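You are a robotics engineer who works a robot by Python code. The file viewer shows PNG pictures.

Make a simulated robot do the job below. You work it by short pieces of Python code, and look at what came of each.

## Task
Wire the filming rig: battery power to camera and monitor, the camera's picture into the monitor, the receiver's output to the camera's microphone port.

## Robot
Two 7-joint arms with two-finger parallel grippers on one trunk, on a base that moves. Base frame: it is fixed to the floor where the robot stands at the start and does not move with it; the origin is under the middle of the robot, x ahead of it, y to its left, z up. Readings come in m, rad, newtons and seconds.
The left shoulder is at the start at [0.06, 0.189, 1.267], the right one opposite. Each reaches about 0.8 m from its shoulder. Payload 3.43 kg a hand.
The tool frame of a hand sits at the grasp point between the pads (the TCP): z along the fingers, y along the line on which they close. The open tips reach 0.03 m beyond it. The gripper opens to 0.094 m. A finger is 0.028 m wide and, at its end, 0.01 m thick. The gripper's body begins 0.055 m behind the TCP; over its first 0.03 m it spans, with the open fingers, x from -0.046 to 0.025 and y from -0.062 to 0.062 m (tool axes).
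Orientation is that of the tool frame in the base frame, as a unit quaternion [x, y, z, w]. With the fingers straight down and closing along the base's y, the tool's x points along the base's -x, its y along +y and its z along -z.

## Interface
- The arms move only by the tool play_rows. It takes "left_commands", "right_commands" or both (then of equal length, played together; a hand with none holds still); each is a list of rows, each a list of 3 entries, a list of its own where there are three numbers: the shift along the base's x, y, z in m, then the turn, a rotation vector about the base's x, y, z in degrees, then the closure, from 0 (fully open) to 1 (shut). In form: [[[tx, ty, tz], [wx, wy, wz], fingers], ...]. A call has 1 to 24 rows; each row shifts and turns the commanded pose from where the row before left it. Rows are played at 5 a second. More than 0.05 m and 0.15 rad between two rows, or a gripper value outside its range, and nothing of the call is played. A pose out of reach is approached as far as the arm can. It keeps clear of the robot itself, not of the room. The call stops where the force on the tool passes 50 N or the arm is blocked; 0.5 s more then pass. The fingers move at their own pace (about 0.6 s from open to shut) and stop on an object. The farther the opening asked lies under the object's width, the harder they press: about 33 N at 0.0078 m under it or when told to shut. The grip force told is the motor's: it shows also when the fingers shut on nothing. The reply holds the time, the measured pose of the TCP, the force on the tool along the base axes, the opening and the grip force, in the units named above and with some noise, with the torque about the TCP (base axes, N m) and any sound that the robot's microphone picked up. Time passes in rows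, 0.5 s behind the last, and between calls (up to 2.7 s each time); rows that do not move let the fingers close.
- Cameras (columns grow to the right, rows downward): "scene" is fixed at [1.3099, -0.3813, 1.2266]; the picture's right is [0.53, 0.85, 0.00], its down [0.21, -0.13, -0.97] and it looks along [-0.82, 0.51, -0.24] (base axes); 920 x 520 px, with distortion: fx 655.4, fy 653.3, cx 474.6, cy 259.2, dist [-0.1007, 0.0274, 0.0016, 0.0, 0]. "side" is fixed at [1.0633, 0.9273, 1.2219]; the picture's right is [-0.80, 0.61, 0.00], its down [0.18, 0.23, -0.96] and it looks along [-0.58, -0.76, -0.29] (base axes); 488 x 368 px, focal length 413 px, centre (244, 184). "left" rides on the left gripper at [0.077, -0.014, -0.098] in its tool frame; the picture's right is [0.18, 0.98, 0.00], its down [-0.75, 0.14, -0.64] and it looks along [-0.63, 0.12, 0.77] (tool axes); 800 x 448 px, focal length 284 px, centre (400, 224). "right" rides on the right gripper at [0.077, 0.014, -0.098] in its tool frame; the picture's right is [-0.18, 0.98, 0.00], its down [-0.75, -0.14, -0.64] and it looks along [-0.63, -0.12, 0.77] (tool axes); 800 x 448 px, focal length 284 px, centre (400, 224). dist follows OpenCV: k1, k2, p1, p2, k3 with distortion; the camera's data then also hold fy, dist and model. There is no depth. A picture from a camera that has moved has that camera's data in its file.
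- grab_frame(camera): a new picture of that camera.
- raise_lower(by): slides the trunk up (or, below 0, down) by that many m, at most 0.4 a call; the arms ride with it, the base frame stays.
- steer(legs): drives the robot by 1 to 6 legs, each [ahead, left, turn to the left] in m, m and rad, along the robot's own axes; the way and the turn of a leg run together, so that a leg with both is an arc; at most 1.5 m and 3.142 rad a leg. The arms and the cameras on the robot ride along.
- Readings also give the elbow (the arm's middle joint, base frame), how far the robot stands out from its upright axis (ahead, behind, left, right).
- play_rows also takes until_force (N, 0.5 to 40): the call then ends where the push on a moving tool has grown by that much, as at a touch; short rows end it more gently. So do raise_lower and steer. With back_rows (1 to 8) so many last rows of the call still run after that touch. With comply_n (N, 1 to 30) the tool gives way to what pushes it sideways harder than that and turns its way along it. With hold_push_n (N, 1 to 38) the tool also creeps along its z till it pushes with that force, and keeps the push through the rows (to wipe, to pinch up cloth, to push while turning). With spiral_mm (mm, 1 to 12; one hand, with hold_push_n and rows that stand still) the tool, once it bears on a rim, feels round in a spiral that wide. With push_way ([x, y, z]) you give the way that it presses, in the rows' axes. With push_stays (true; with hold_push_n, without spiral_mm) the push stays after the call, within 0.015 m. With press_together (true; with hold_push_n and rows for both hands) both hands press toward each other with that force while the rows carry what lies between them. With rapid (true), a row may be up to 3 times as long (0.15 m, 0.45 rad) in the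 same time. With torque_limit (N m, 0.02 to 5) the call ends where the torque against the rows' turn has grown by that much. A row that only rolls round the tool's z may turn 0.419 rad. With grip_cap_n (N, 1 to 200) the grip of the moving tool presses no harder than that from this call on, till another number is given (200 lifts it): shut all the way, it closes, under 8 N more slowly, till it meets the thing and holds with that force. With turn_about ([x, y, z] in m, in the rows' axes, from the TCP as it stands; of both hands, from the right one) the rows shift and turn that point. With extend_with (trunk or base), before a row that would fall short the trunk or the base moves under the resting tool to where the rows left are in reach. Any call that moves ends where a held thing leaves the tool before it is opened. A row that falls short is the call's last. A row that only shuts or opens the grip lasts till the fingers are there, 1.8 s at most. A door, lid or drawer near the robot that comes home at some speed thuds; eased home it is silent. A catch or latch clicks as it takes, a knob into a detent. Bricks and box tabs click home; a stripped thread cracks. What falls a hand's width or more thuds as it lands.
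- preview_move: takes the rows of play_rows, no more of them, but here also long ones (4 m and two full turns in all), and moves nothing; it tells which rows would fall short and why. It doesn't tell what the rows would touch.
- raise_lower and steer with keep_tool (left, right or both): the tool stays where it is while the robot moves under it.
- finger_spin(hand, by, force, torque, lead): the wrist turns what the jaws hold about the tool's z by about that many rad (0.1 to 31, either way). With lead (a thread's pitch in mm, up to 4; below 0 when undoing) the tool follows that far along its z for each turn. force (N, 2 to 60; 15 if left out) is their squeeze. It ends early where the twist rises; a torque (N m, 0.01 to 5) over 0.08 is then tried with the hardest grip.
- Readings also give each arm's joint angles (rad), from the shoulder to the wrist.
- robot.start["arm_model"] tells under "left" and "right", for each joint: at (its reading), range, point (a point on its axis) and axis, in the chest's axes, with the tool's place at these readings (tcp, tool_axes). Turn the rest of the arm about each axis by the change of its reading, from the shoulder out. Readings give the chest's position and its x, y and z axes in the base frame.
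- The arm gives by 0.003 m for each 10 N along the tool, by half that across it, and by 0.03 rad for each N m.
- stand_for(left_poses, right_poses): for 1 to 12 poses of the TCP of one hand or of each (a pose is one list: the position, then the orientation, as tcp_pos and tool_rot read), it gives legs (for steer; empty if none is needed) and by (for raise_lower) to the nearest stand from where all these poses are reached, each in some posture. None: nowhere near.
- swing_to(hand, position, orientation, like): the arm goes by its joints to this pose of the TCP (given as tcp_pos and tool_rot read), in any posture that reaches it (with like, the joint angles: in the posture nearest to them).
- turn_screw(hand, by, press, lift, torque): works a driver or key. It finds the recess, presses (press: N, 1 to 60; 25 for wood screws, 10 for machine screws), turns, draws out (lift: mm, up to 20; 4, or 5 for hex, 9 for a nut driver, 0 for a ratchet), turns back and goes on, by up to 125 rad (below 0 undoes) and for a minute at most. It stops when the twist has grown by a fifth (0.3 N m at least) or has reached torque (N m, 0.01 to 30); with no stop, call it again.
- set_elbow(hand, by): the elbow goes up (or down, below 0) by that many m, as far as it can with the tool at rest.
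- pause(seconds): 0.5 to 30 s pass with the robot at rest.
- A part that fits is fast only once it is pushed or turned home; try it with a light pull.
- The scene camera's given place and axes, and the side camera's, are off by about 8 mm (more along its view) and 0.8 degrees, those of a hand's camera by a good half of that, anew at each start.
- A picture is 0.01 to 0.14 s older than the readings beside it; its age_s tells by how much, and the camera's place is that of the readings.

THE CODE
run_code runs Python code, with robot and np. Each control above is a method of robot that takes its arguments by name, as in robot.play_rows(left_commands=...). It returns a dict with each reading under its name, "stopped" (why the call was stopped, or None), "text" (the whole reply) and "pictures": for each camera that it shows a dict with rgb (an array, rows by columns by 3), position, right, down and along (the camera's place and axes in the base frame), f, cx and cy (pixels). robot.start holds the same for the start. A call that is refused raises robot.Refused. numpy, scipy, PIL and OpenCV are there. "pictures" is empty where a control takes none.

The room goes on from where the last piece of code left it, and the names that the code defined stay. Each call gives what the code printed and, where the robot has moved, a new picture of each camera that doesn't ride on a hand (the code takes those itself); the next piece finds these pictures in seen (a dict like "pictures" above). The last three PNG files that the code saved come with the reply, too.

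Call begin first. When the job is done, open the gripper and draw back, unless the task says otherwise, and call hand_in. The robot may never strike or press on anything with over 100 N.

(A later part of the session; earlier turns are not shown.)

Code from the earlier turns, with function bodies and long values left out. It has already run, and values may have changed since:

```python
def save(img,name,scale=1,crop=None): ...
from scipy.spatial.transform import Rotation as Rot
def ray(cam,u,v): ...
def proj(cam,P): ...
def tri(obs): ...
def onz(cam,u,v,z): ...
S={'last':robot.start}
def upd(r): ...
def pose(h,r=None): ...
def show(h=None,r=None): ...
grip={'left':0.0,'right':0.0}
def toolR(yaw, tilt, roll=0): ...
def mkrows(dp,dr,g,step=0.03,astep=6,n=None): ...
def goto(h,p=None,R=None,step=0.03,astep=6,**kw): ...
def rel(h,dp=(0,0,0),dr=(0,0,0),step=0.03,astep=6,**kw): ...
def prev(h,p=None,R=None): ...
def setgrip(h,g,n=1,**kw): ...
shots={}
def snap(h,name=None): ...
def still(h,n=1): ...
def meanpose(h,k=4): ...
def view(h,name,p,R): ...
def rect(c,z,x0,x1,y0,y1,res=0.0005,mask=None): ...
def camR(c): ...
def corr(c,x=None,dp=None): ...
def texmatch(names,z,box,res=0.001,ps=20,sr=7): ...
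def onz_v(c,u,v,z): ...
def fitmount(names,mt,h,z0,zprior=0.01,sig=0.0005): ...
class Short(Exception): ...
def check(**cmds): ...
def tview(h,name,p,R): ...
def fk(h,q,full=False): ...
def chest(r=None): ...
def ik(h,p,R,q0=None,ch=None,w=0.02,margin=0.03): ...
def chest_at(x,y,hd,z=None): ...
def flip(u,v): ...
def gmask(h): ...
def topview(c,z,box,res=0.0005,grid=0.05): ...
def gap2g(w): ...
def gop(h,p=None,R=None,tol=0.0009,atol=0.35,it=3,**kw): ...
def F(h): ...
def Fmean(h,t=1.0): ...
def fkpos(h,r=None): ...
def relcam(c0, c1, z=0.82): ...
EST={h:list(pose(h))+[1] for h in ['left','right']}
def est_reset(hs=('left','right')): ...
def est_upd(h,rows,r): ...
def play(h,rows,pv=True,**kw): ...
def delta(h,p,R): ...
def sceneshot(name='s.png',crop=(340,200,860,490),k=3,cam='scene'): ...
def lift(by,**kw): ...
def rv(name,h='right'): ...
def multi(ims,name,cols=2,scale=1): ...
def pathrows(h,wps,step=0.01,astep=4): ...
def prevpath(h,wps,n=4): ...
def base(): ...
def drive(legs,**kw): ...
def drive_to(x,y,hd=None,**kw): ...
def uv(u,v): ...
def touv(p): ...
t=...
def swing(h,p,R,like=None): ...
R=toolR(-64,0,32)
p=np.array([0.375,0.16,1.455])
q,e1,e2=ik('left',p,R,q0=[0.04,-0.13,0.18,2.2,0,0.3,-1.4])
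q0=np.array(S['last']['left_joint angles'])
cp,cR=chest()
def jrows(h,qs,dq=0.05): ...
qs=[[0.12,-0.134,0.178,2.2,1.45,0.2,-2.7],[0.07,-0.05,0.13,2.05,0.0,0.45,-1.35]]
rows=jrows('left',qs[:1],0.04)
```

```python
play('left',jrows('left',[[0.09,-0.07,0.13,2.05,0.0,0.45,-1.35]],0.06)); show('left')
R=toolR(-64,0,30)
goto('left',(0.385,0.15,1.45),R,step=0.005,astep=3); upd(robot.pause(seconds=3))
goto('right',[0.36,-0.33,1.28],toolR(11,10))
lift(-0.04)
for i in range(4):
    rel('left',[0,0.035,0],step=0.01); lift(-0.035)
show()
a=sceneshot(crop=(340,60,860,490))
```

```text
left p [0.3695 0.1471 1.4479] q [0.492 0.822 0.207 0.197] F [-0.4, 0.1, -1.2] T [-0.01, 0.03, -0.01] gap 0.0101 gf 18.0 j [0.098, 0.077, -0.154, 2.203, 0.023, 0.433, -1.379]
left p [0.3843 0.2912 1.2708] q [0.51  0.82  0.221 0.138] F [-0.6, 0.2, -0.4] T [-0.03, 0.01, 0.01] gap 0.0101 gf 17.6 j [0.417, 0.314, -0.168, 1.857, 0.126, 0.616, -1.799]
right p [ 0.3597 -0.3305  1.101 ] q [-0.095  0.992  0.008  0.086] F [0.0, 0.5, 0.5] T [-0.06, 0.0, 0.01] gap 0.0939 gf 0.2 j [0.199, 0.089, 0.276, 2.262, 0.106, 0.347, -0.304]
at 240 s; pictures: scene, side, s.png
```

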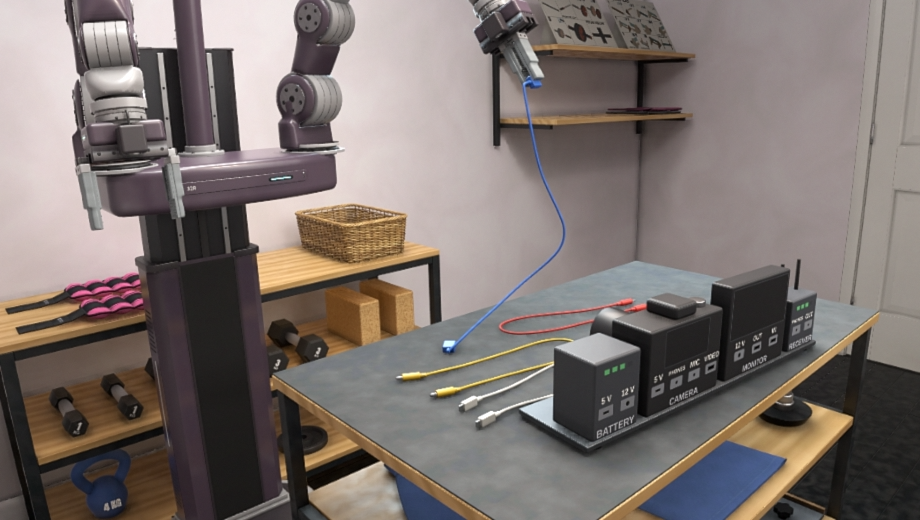

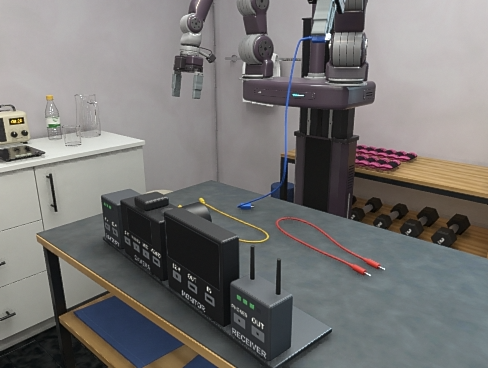

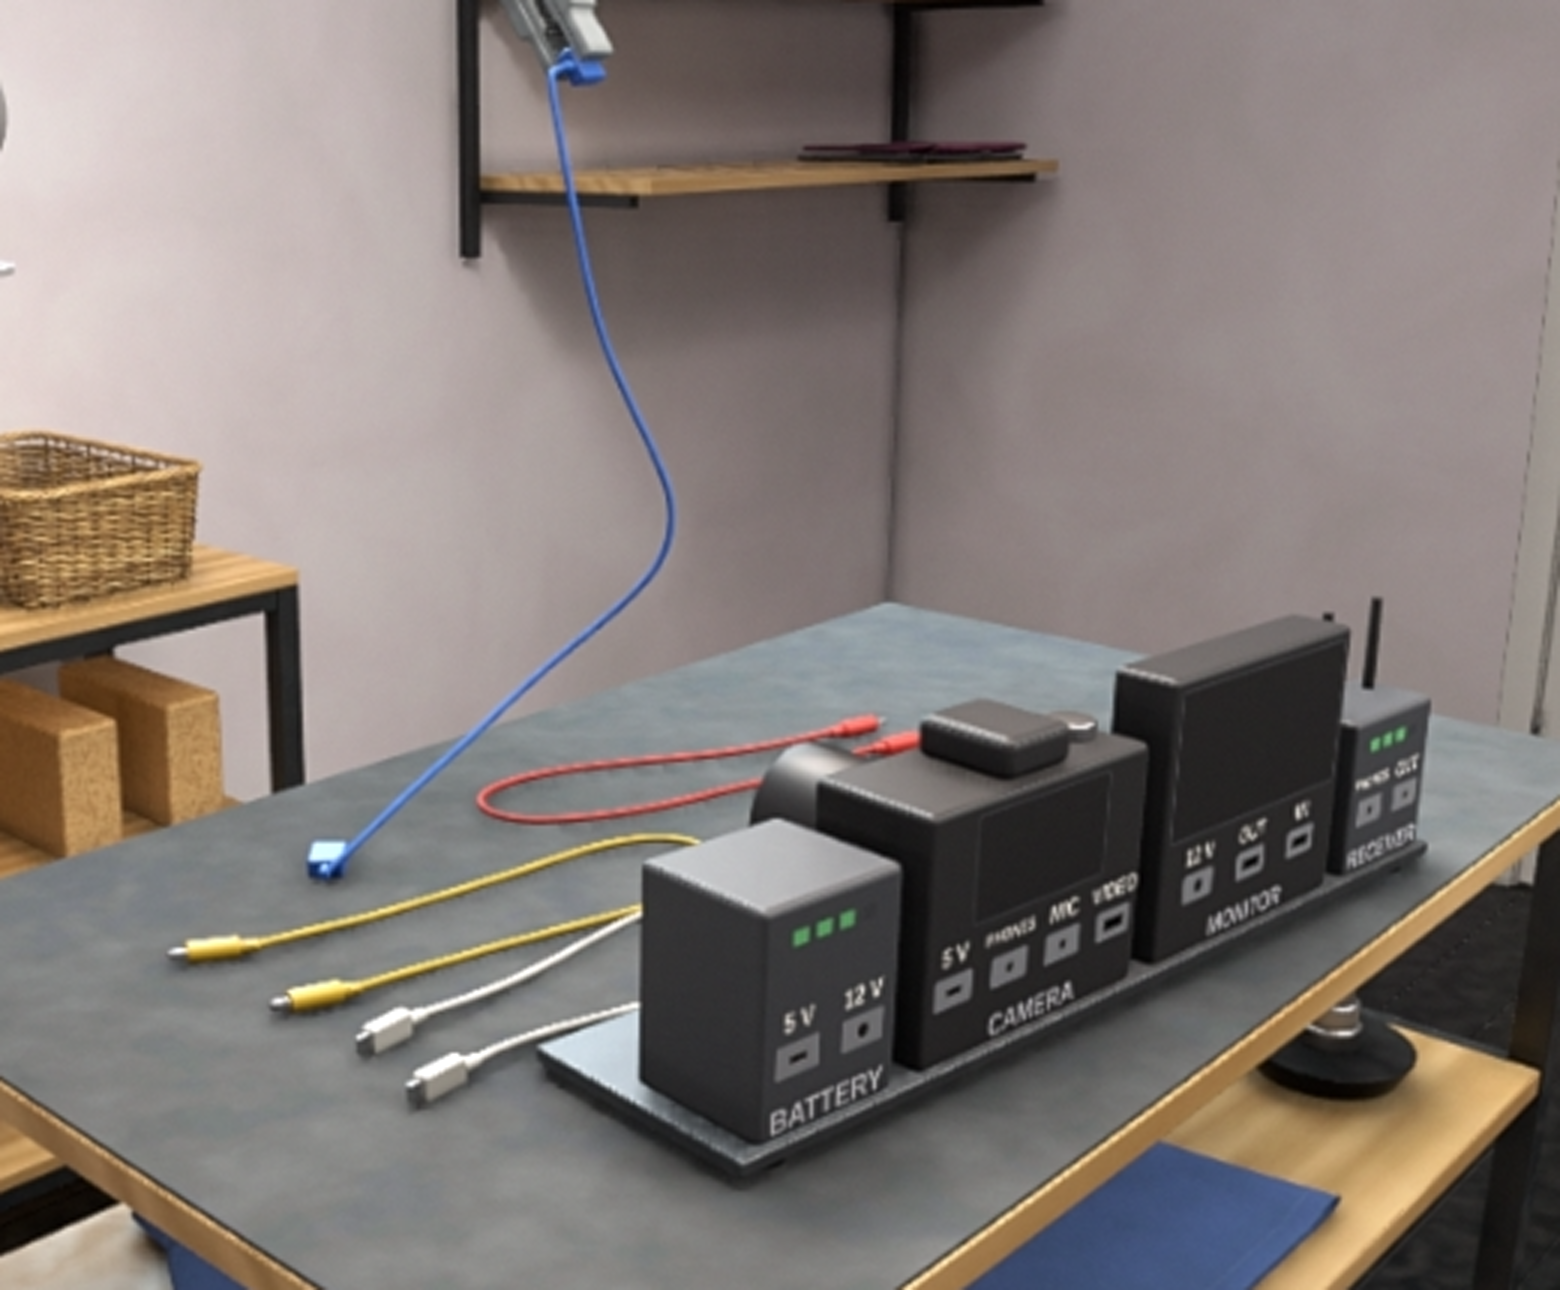

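```python
for i in range(3):
    drive([[0,0.10,0]]); rel('left',[0.035,0,-0.09],step=0.01)
show('left')
a=sceneshot(crop=(340,160,860,490))
c=snap('right'); save(topview(c,0.823,(0.2,0.75,-0.05,0.7)),'a.png')
```

```text
base [-0.0569 -0.0601  0.181 ] stands [0.527, 0.263, 0.448, 0.303]
base [-0.0754  0.0363  0.18  ] stands [0.562, 0.262, 0.442, 0.303]
base [-0.0955  0.1366  0.182 ] stands [0.596, 0.262, 0.436, 0.301]
left p [0.4323 0.5879 0.9997] q [0.511 0.819 0.223 0.137] F [-0.3, 0.0, -0.3] T [0.01, 0.02, -0.02] gap 0.0101 gf 17.7 j [0.286, 0.916, 0.063, 1.576, 0.122, 0.056, -1.705]
at 253 s; pictures: scene, side, s.png, a.png
```

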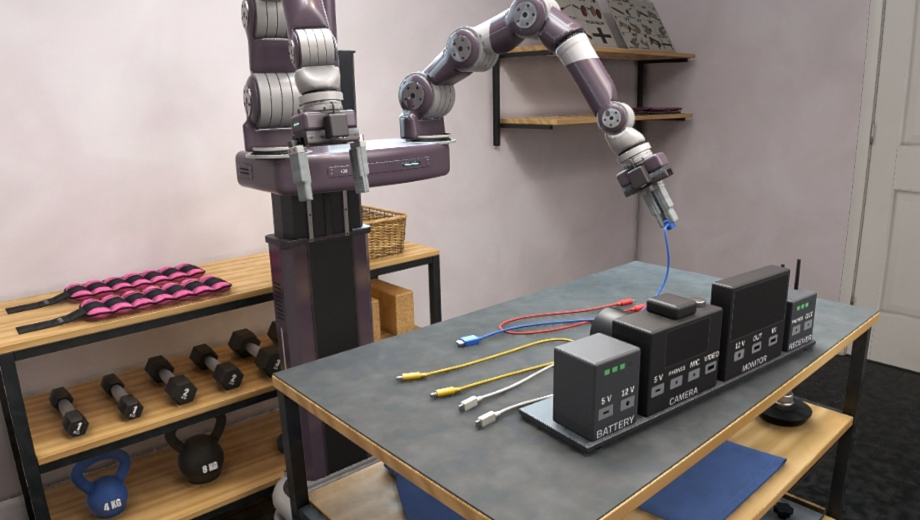

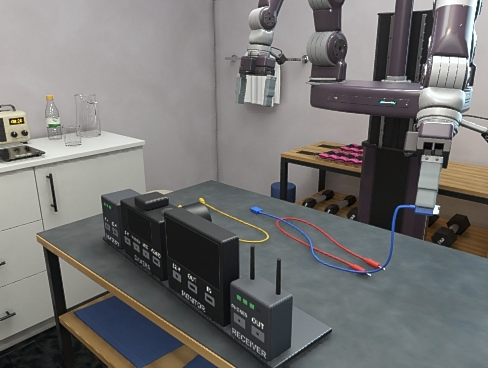

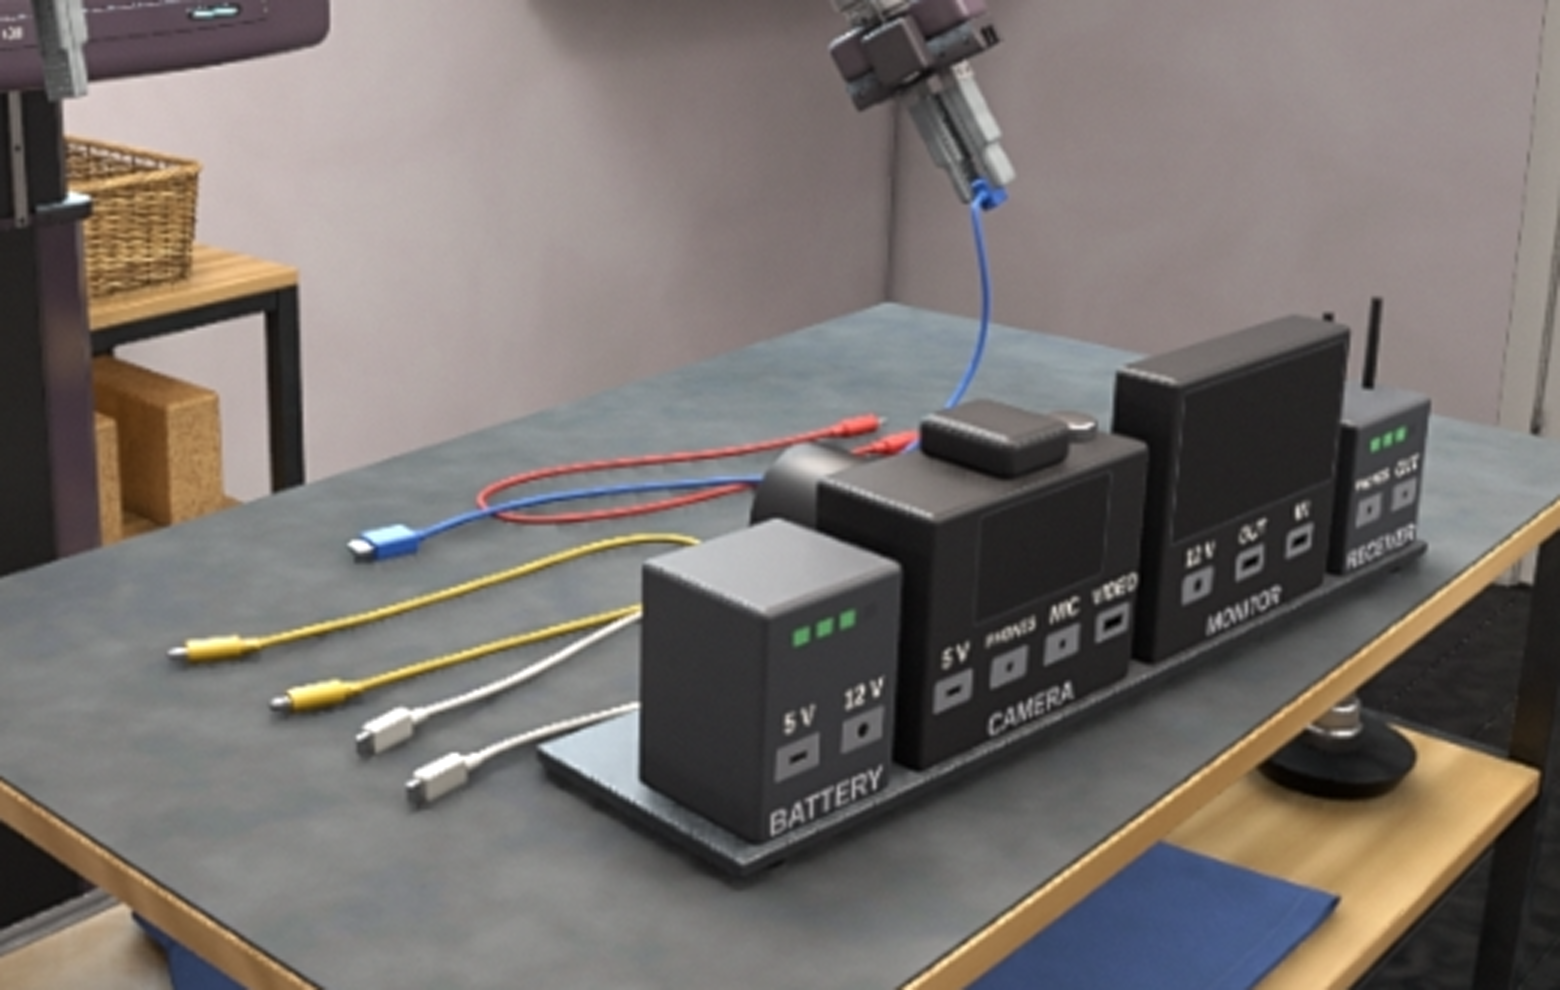

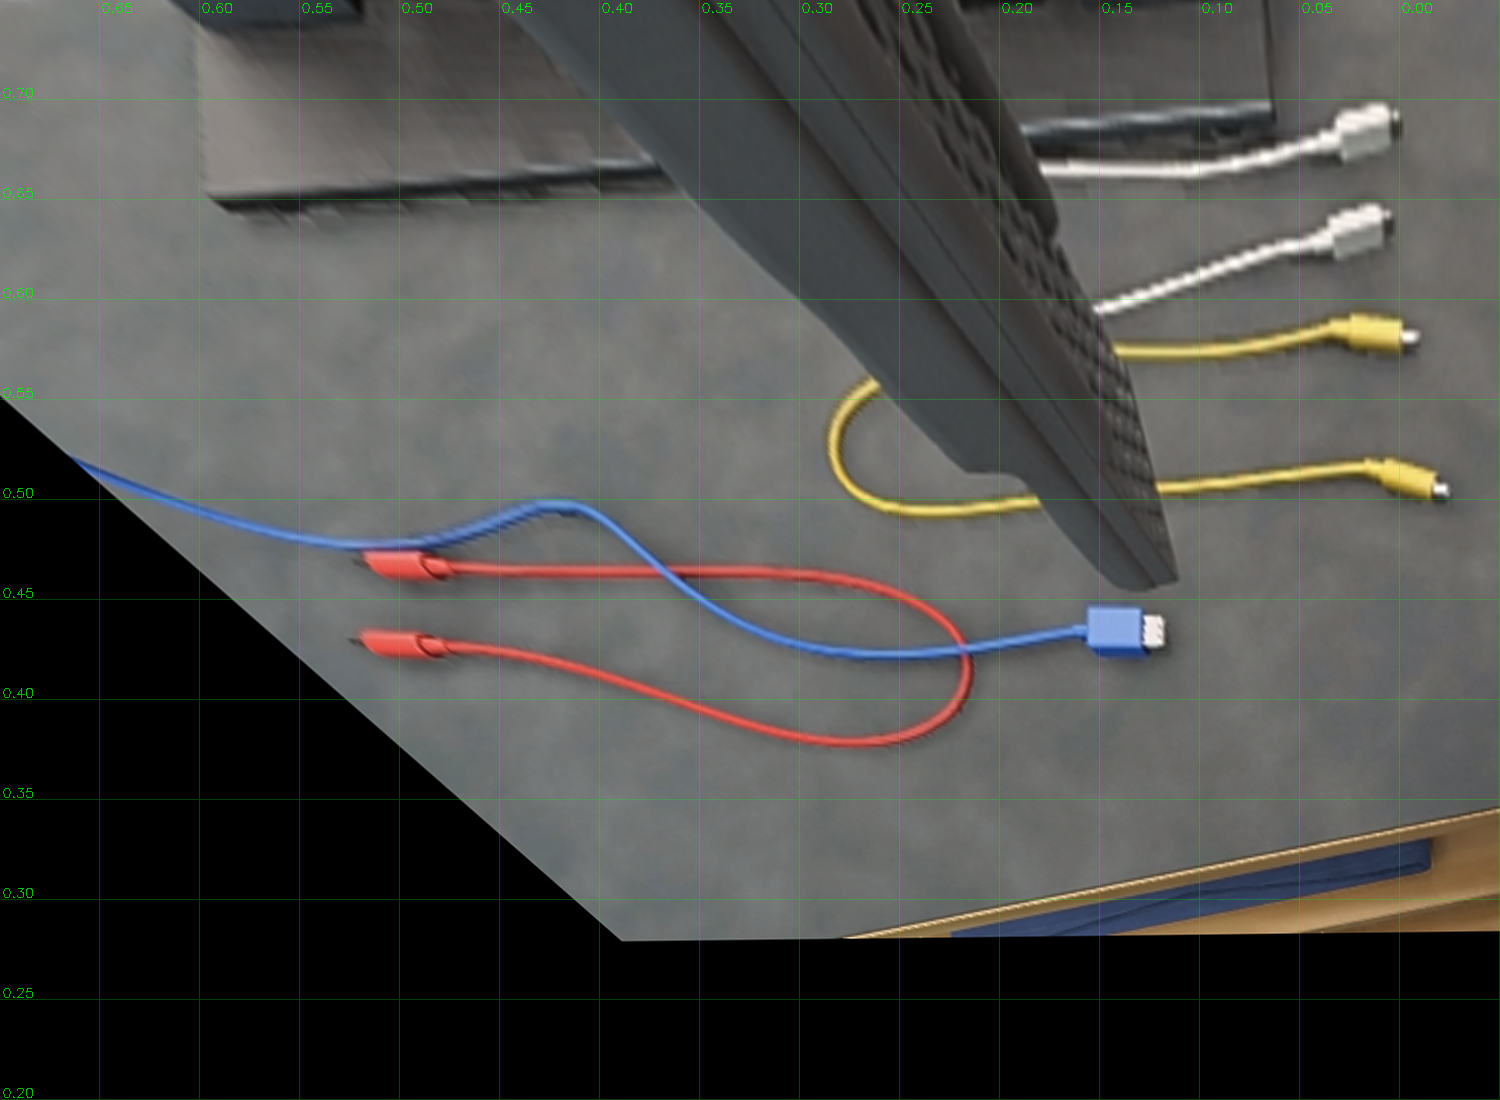

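```python
drive([[0.04,0.10,0]])
R=toolR(-79,0,48)
W=[((0.43,0.68,0.93),toolR(-75,0,42)),((0.43,0.70,0.862),R)]
t=prevpath('left',W,8)
if 'every' in t:
    play('left',pathrows('left',W,0.008,3)); show('left')
a=sceneshot(crop=(340,160,860,490))
c=snap('left'); save(c['rgb'],'a.png',2)
```

```text
base [-0.0703  0.2464  0.184 ] stands [0.629, 0.254, 0.428, 0.303]
left hand would fall short: row 9, 11, 13, 15, 16 (row 9: joint 3, 7 at its end (1 is at the shoulder); short by 0.009 m and 0.017 rad; another posture of the arm reaches the last pose; with extend_with the robot looks for a place from which the rows are in reach)
at 255 s; pictures: scene, side, s.png, a.png
```

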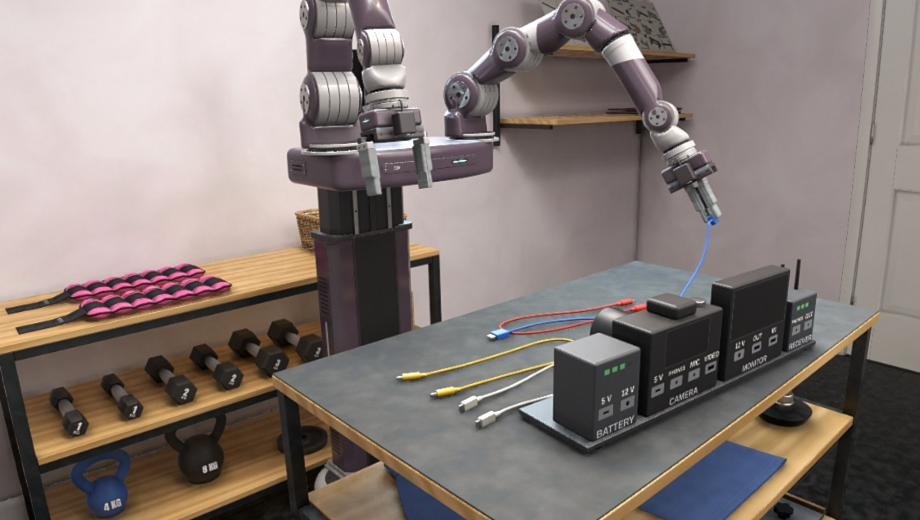

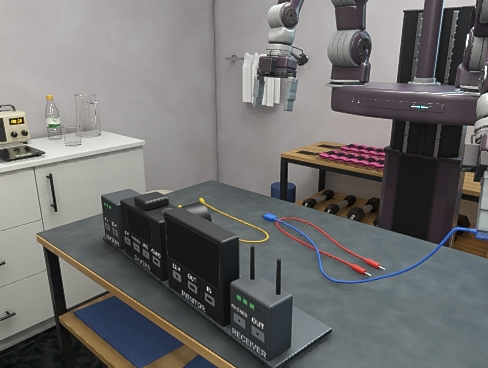

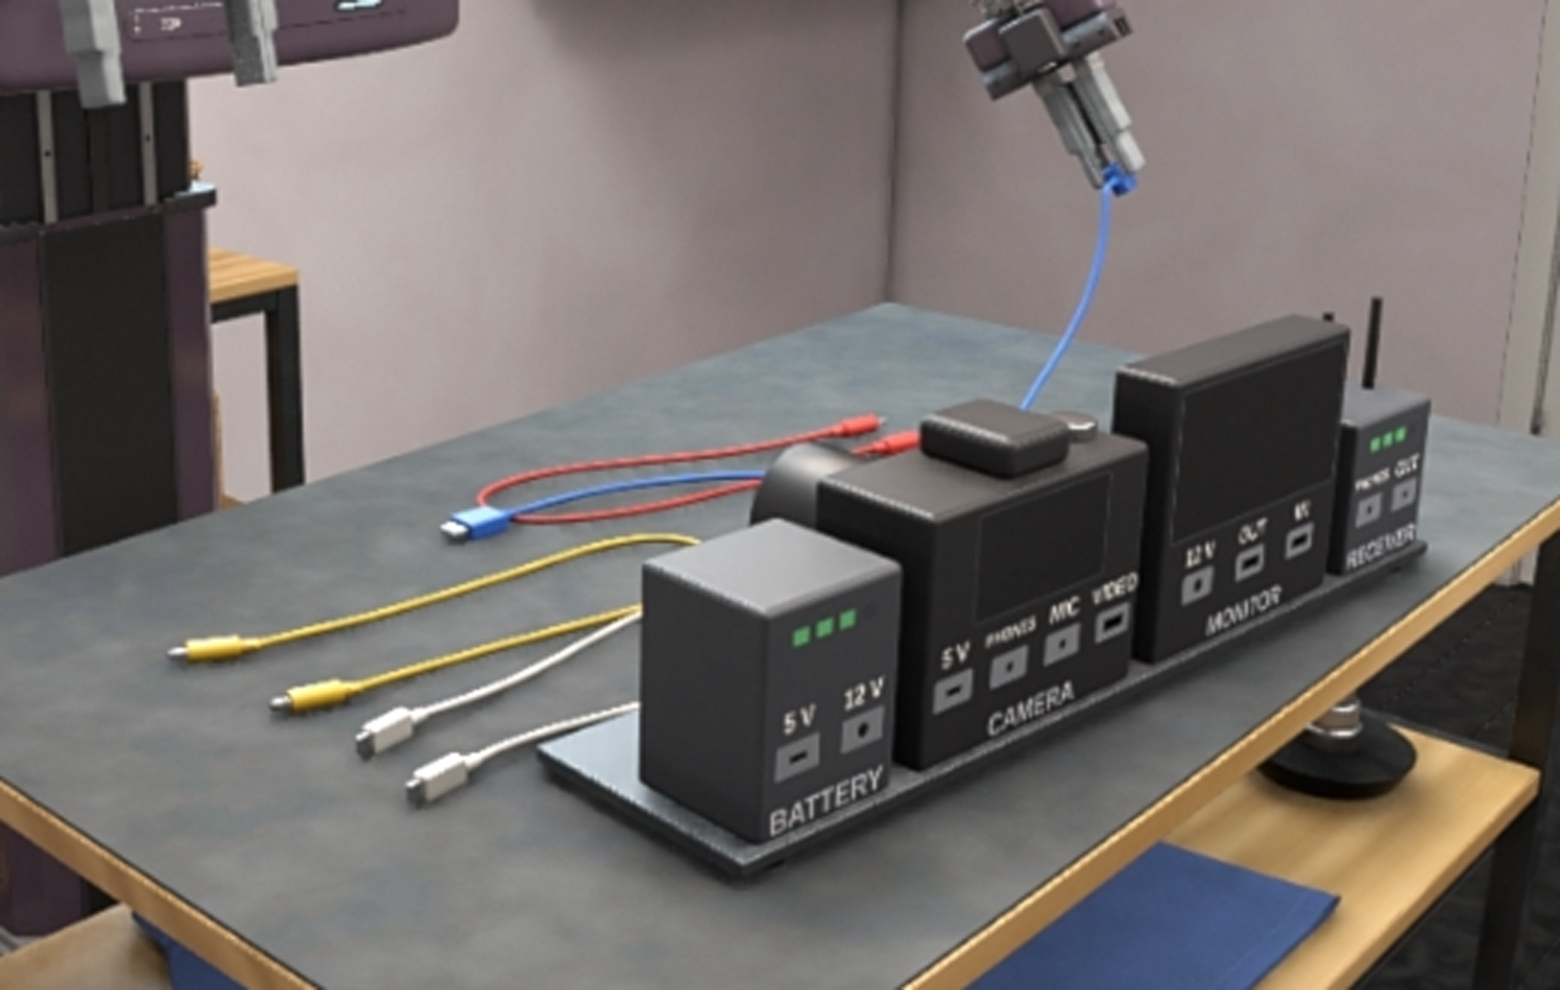

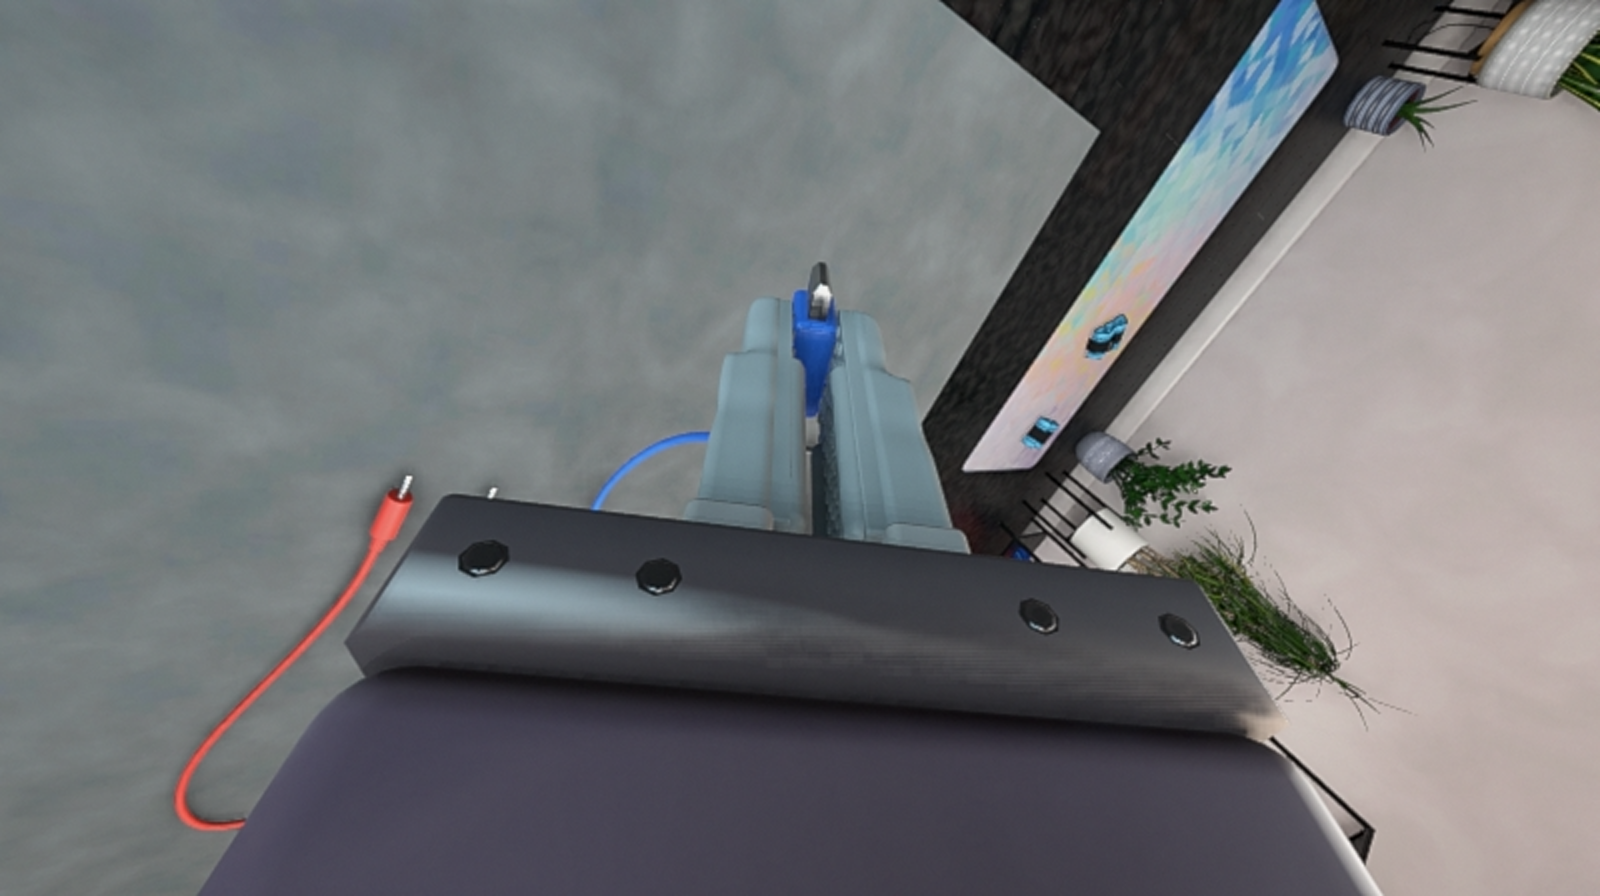

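```python
def bestik(h,p,R,ch=None,q0=None):
    q0=np.array(S['last'][h+'_joint angles'] if q0 is None else q0,float); best=None
    for j5,j6 in [(q0[4],q0[5]),(0,0.4),(0,-0.4),(1.2,0.4),(-1.2,0.4),(1.2,-0.4),(-1.2,-0.4)]:
        s=q0.copy(); s[6]=q0[6]+q0[4]-j5; s[4]=j5; s[5]=j6
        q,e1,e2=ik(h,p,R,s,ch)
        cost=1000*(e1+e2*0.1)+abs(q[4])*0.6+0.3*np.abs(q-q0).sum()+2*max(0,abs(q[6])-2.6)
        if best is None or cost<best[0]: best=(cost,q,e1,e2)
    return best[1:]
def jplan(h,wps,dq=0.05,verbose=True):
    qs=[];q=np.array(S['last'][h+'_joint angles'])
    for p,R in wps:
        q,e1,e2=bestik(h,p,R,q0=q); qs.append(q)
        if verbose: print('q',np.round(q,2),round(e1,4),round(e2,3))
        if e1>0.001 or e2>0.01: raise Short('no ik')
    rows=jrows(h,qs,dq)
    tr=EST[h][0]+np.cumsum([r_[0] for r_ in rows],0)
    if verbose: print(len(rows),'rows; min',tr.min(0),'max',tr.max(0))
    return rows
R=toolR(-79,0,48)
rows=jplan('left',[((0.43,0.69,0.93),toolR(-75,0,42)),((0.43,0.70,0.865),R)],0.025)
print(robot.preview_move(left_commands=rows[:24])['text'])
```

```text
q [ 0.37  1.05  0.14  1.68 -0.43 -0.48 -1.4 ] 0.0 0.0
q [ 0.42  1.28  0.13  1.53 -0.51 -0.67 -1.45] 0.0 0.0
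33 rows; min [0.4324 0.6905 0.8641] max [0.4528 0.7085 0.9953]
every row is in reach
at 255 s; pictures: scene, side
```

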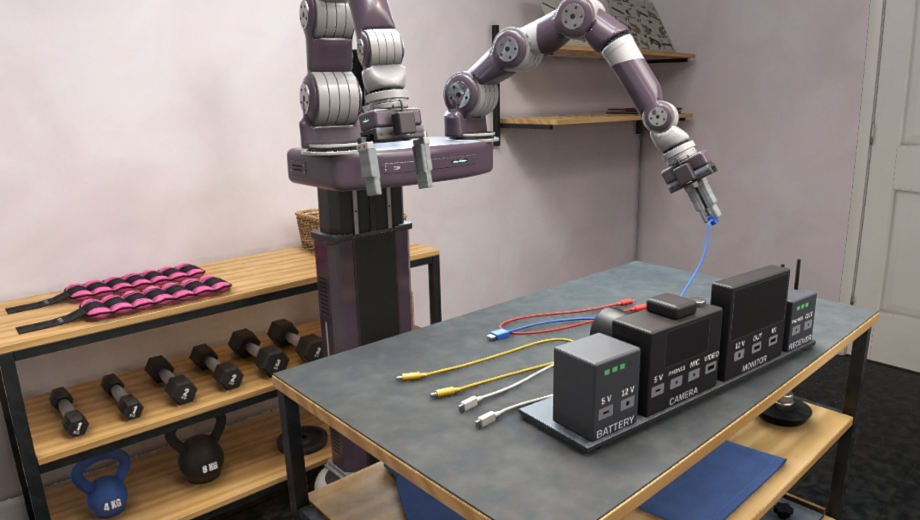

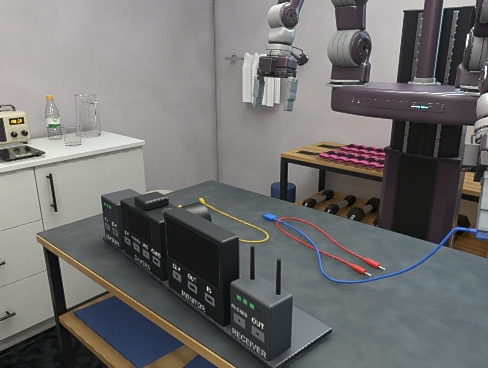

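```python
play('left',rows); show('left')
r=rel('left',[0,0,-0.016],step=0.001,until_force=3); show('left')
rel('left',[0,0,0.002])
c1=snap('left')
# open 4 mm a side while the lower finger stays put
ax=EST['left'][1].apply([0,1,0]); ax=ax if ax[2]>0 else -ax
grip['left']=gap2g(0.018)
rel('left',ax*0.004,step=0.002); still('left',2)
c2=snap('left')
zt=EST['left'][1].apply([0,0,1])
rel('left',-zt*0.02,step=0.004); c3=snap('left')
rel('left',[0,0,0.06],step=0.01); c4=snap('left'); show('left')
multi([c['rgb'][60:290,280:560] for c in (c1,c2,c3,c4)],'a.png',2,2.5)
```

```text
left p [0.4328 0.7004 0.8655] q [0.581 0.706 0.314 0.257] F [-0.5, 0.3, -0.8] T [-0.01, -0.01, -0.01] gap 0.0101 gf 17.6 j [0.422, 1.223, 0.251, 1.457, -0.515, -0.648, -1.431]
STOPPED: stopped in row 16 (left hand): the force on the tool changed by as much as was asked; the commanded pose now lies on the row's line, as far along as the tool got
left p [0.432  0.699  0.8514] q [0.581 0.706 0.314 0.257] F [0.6, 0.4, 0.0] T [-0.02, -0.01, 0.0] gap 0.0101 gf 18.2 j [0.421, 1.267, 0.253, 1.419, -0.508, -0.653, -1.44]
left p [0.4197 0.6974 0.9302] q [0.582 0.704 0.315 0.257] F [0.1, 0.5, 0.5] T [0.0, -0.02, -0.03] gap 0.0182 gf 0.0 j [0.433, 0.998, 0.288, 1.639, -0.524, -0.646, -1.435]
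at 272 s; pictures: scene, side, a.png
```

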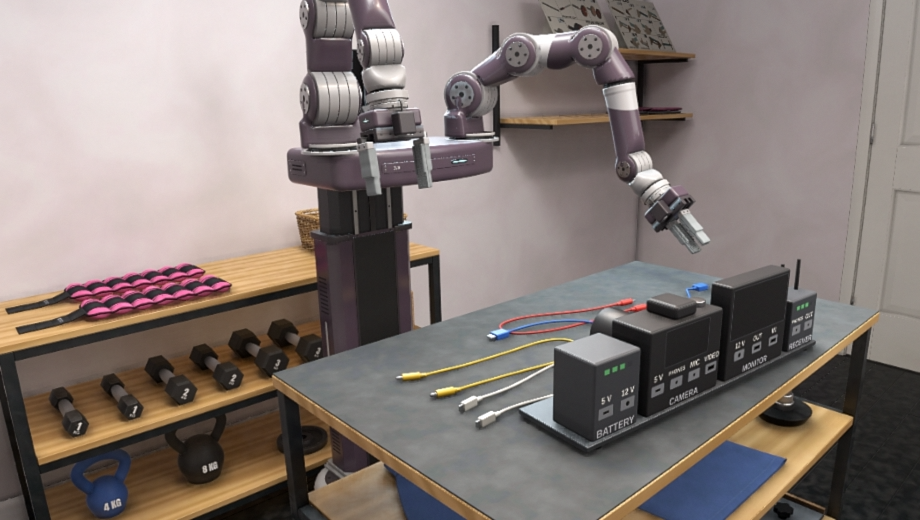

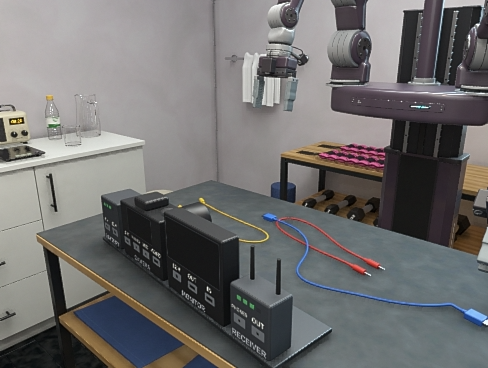

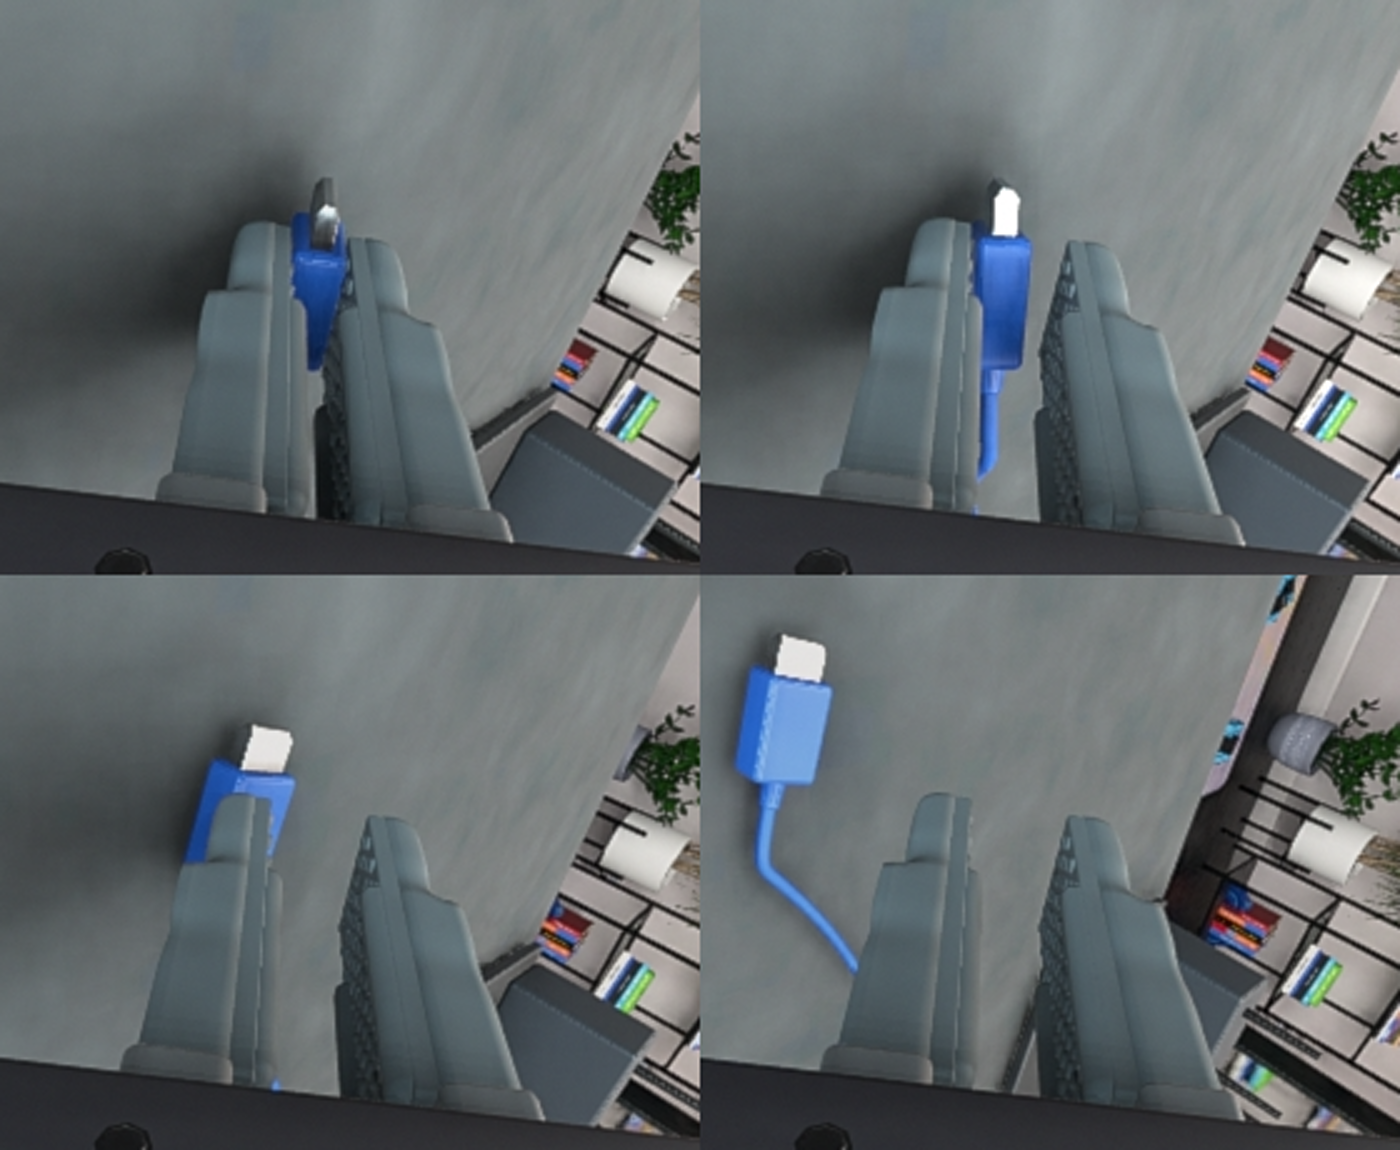

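```python
def homepose(h,ahead=0.36,side=0.24,dz=-0.12,tilt=0):
    b=base(); s=1 if h=='left' else -1
    p=Rot.from_euler('z',b[2]).apply([ahead,s*side,0])+[b[0],b[1],chest()[0][2]+dz]
    return p,toolR(np.degrees(b[2]),tilt)
def jgo(h,wps,dq=0.08,verbose=False,**kw):
    rows=jplan(h,wps,dq,verbose); r=play(h,rows,**kw)
    if not r['stopped']: r=goto(h,*wps[-1])
    return r
rel('left',[-0.02,0,0.06])
jgo('left',[homepose('left')],verbose=True); show('left')
drive_to(*uv(0.065,0.06),11)
print(touv(base()),chest()[0])
grip['right']=gap2g(0.024)
jgo('right',[((0.62,0.0,0.93),toolR(-79,0,12))],verbose=True); show('right')
c=snap('right','w_a'); save(c['rgb'],'a.png',2)
save(topview(c,0.832,(0.56,0.74,-0.06,0.12),0.0002,0.01),'b.png')
```

```text
q [ 0.17  0.22  0.16  2.17 -0.    0.59 -0.17] 0.0 0.0
16 rows; min [0.2414 0.5476 0.9955] max [0.395  0.6955 1.1068]
left p [0.2412 0.5475 1.108 ] q [-0.094  0.996 -0.003  0.002] F [0.4, -0.3, -0.6] T [-0.05, 0.0, 0.02] gap 0.0182 gf 0.1 j [0.169, 0.302, 0.003, 2.255, 0.009, 0.576, -0.171]
base [0.0543 0.0728 0.194 ] stands [0.411, 0.258, 0.286, 0.305]
(np.float64(0.06719325092462061), np.float64(0.061101530506043555)) [0.0534 0.0716 1.2281]
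q [-0.02  0.93  0.23  1.51 -0.02  0.26  1.61] 0.0 0.0
24 rows; min [ 0.459  -0.0943  0.9288] max [ 0.6203 -0.0009  1.0961]
right p [0.6199 0.0006 0.9299] q [0.634 0.766 0.079 0.064] F [-0.2, 0.2, 0.4] T [-0.01, 0.0, 0.03] gap 0.0241 gf 0.2 j [-0.019, 0.911, 0.251, 1.501, -0.017, 0.271, 1.614]
at 285 s; pictures: scene, side, a.png, b.png
```

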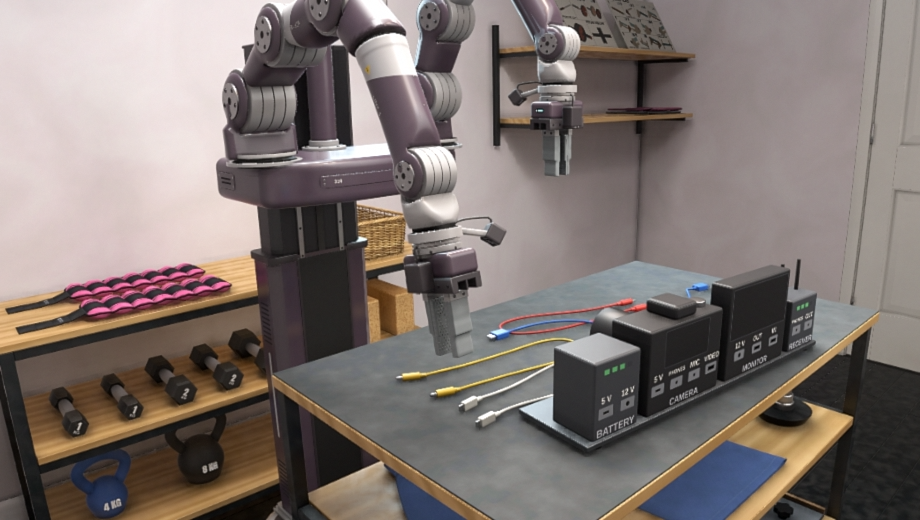

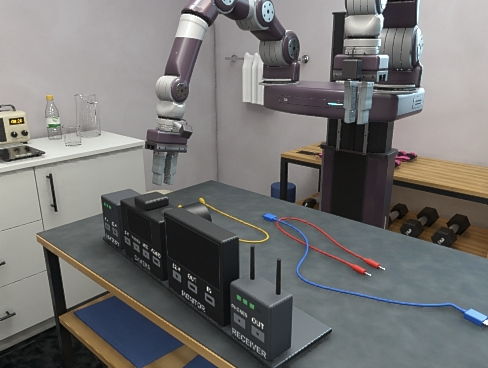

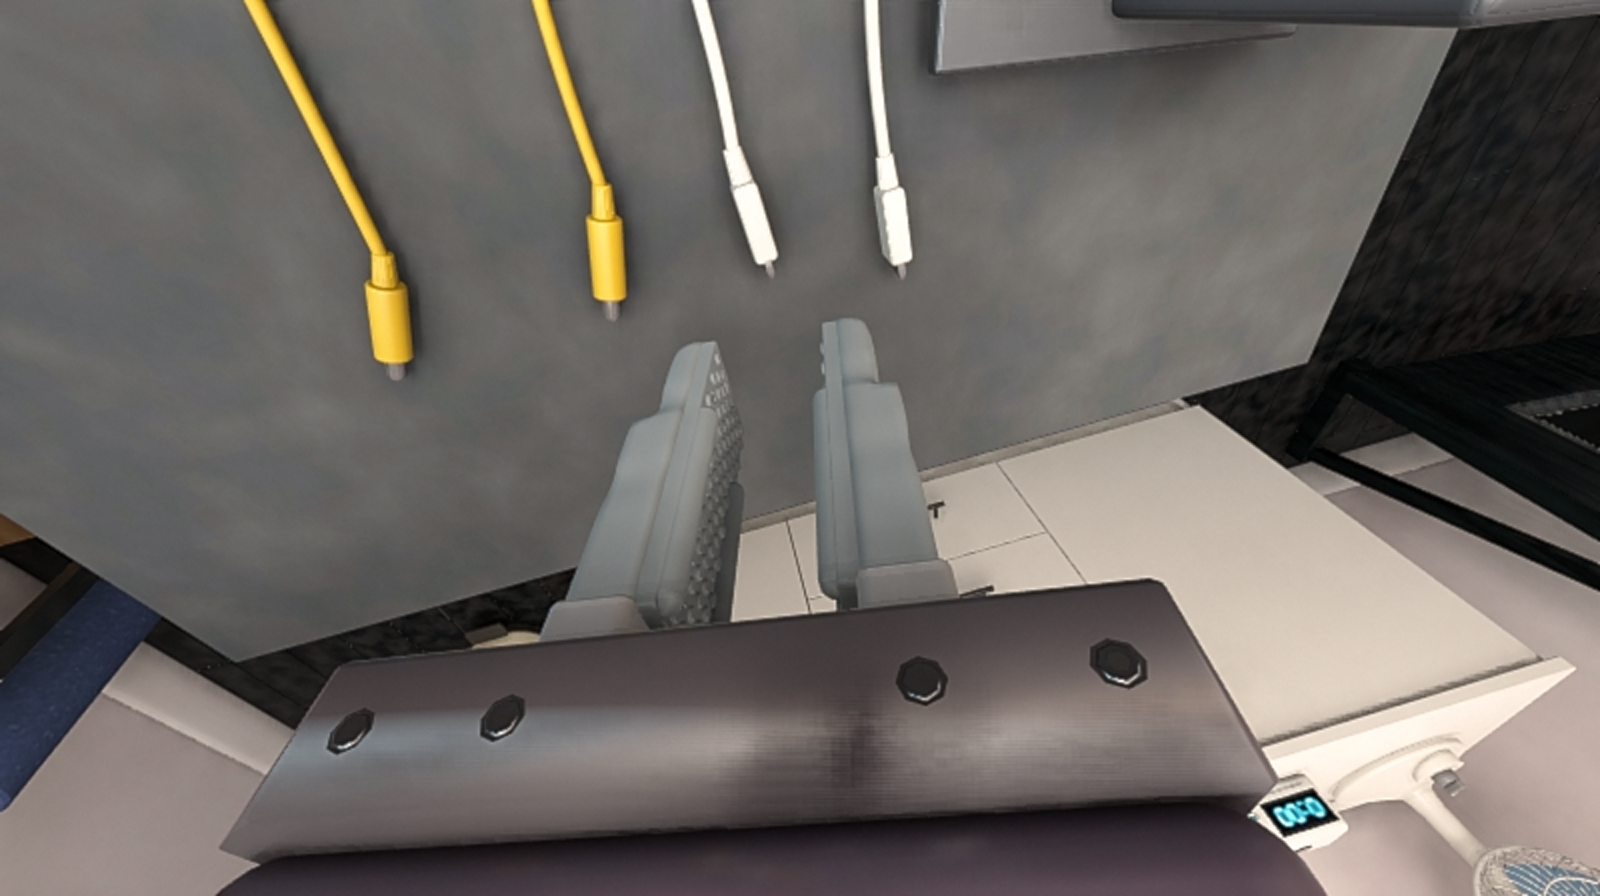

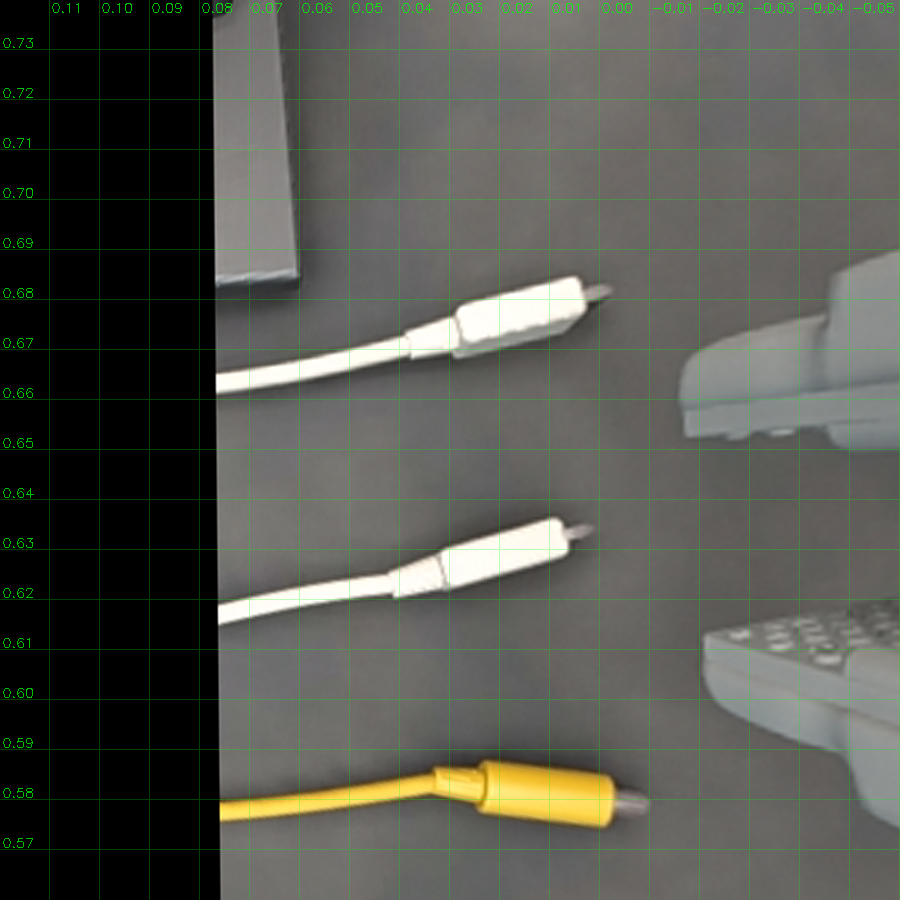

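```python
def nominal(h):
    out=[];
    for n,c in shots.items():
        if c.get('hand')==h and 'state' in c:
            p,R=pose(h,c['state']); out.append(np.r_[R.inv().apply(c['position']-p),(R.inv().as_matrix()@camR(c)).T.ravel()])
    m=np.median(out,0); return dict(position=m[:3],right=m[3:6],down=m[6:9],along=m[9:12],f=284.1,cx=400.,cy=224.,hand=h)
NOM={h:nominal(h) for h in ['left','right']}
print(NOM)
obs={'left':[((.014,-.0469,.03),(620,273)),((.014,.0469,.03),(1000,336)),((-.014,.0469,.03),(961,419)),((-.014,-.0469,.03),(623,366)),((.014,.01385,.03),(872,316)),((-.014,.01385,.03),(849,402))],
'right':[((.014,.047,.03),(975,298)),((.014,-.047,.03),(579,365)),((-.014,-.047,.03),(621,446)),((-.014,.047,.03),(973,391)),((.014,.012,.03),(823,322)),((.014,-.012,.03),(717,341))]}
for h in obs:
    for P,uv_ in obs[h]: print(h,P,uv_,np.round(proj(corr(NOM[h]),P)[0]*2,1),np.round(proj(NOM[h],P)[0]*2,1))
screws={'left':[(483,558),(658,577),(1039,616),(1179,631)],'right':[(351,731),(502,718),(922,680),(1118,663)]}
for i in range(4):
    for h in ['left','right']:
        o,d=ray(corr(NOM[h]),*np.array(screws[h][i])/2); print(h,i,o+d*(0.019-o[0])/d[0],end=' ')
    print()
```

```text
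{'left': {'position': array([ 0.077 , -0.0142, -0.0993]), 'right': array([0.1843, 0.9829, 0.0007]), 'down': array([-0.7539,  0.142 , -0.6415]), 'along': array([-0.6306,  0.1174,  0.7671]), 'f': 284.1, 'cx': 400.0, 'cy': 224.0, 'hand': 'left'}, 'right': {'position': array([ 0.0774,  0.0142, -0.0986]), 'right': array([-0.1837,  0.983 , -0.0004]), 'down': array([-0.7533, -0.141 , -0.6423]), 'along': array([-0.6315, -0.1175,  0.7665]), 'f': 284.1, 'cx': 400.0, 'cy': 224.0, 'hand': 'right'}}
left (0.014, -0.0469, 0.03) (620, 273) [623.4 274.1] [616.1 279.4]
left (0.014, 0.0469, 0.03) (1000, 336) [994.7 335.6] [988.6 344. ]
left (-0.014, 0.0469, 0.03) (961, 419) [956.7 421.1] [950.3 428.5]
left (-0.014, -0.0469, 0.03) (623, 366) [625.4 372.7] [618.2 377.5]
left (0.014, 0.01385, 0.03) (872, 316) [870.3 315. ] [863.9 322.4]
left (-0.014, 0.01385, 0.03) (849, 402) [845.  404.8] [838.5 411.3]
right (0.014, 0.047, 0.03) (975, 298) [976.1 297.9] [984.8 281.6]
right (0.014, -0.047, 0.03) (579, 365) [581.5 361.1] [610.8 345.8]
right (-0.014, -0.047, 0.03) (621, 446) [624.3 448. ] [649.1 430.2]
right (-0.014, 0.047, 0.03) (973, 391) [973.8 398.9] [982.5 379.5]
right (0.014, 0.012, 0.03) (823, 322) [821.5 322.7] [838.6 306.7]
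right (0.014, -0.012, 0.03) (717, 341) [721.  338.8] [743.2 323.1]
left 0 [ 0.019  -0.0418 -0.0592] right 0 [ 0.019  -0.0447 -0.06  ] 
left 1 [ 0.019  -0.0222 -0.0593] right 1 [ 0.019  -0.0258 -0.06  ] 
left 2 [ 0.019   0.0257 -0.0591] right 2 [ 0.019   0.0208 -0.0597] 
left 3 [ 0.019   0.0453 -0.0591] right 3 [ 0.019   0.04   -0.0597]
at 285 s; pictures: none, as the robot has not moved
```

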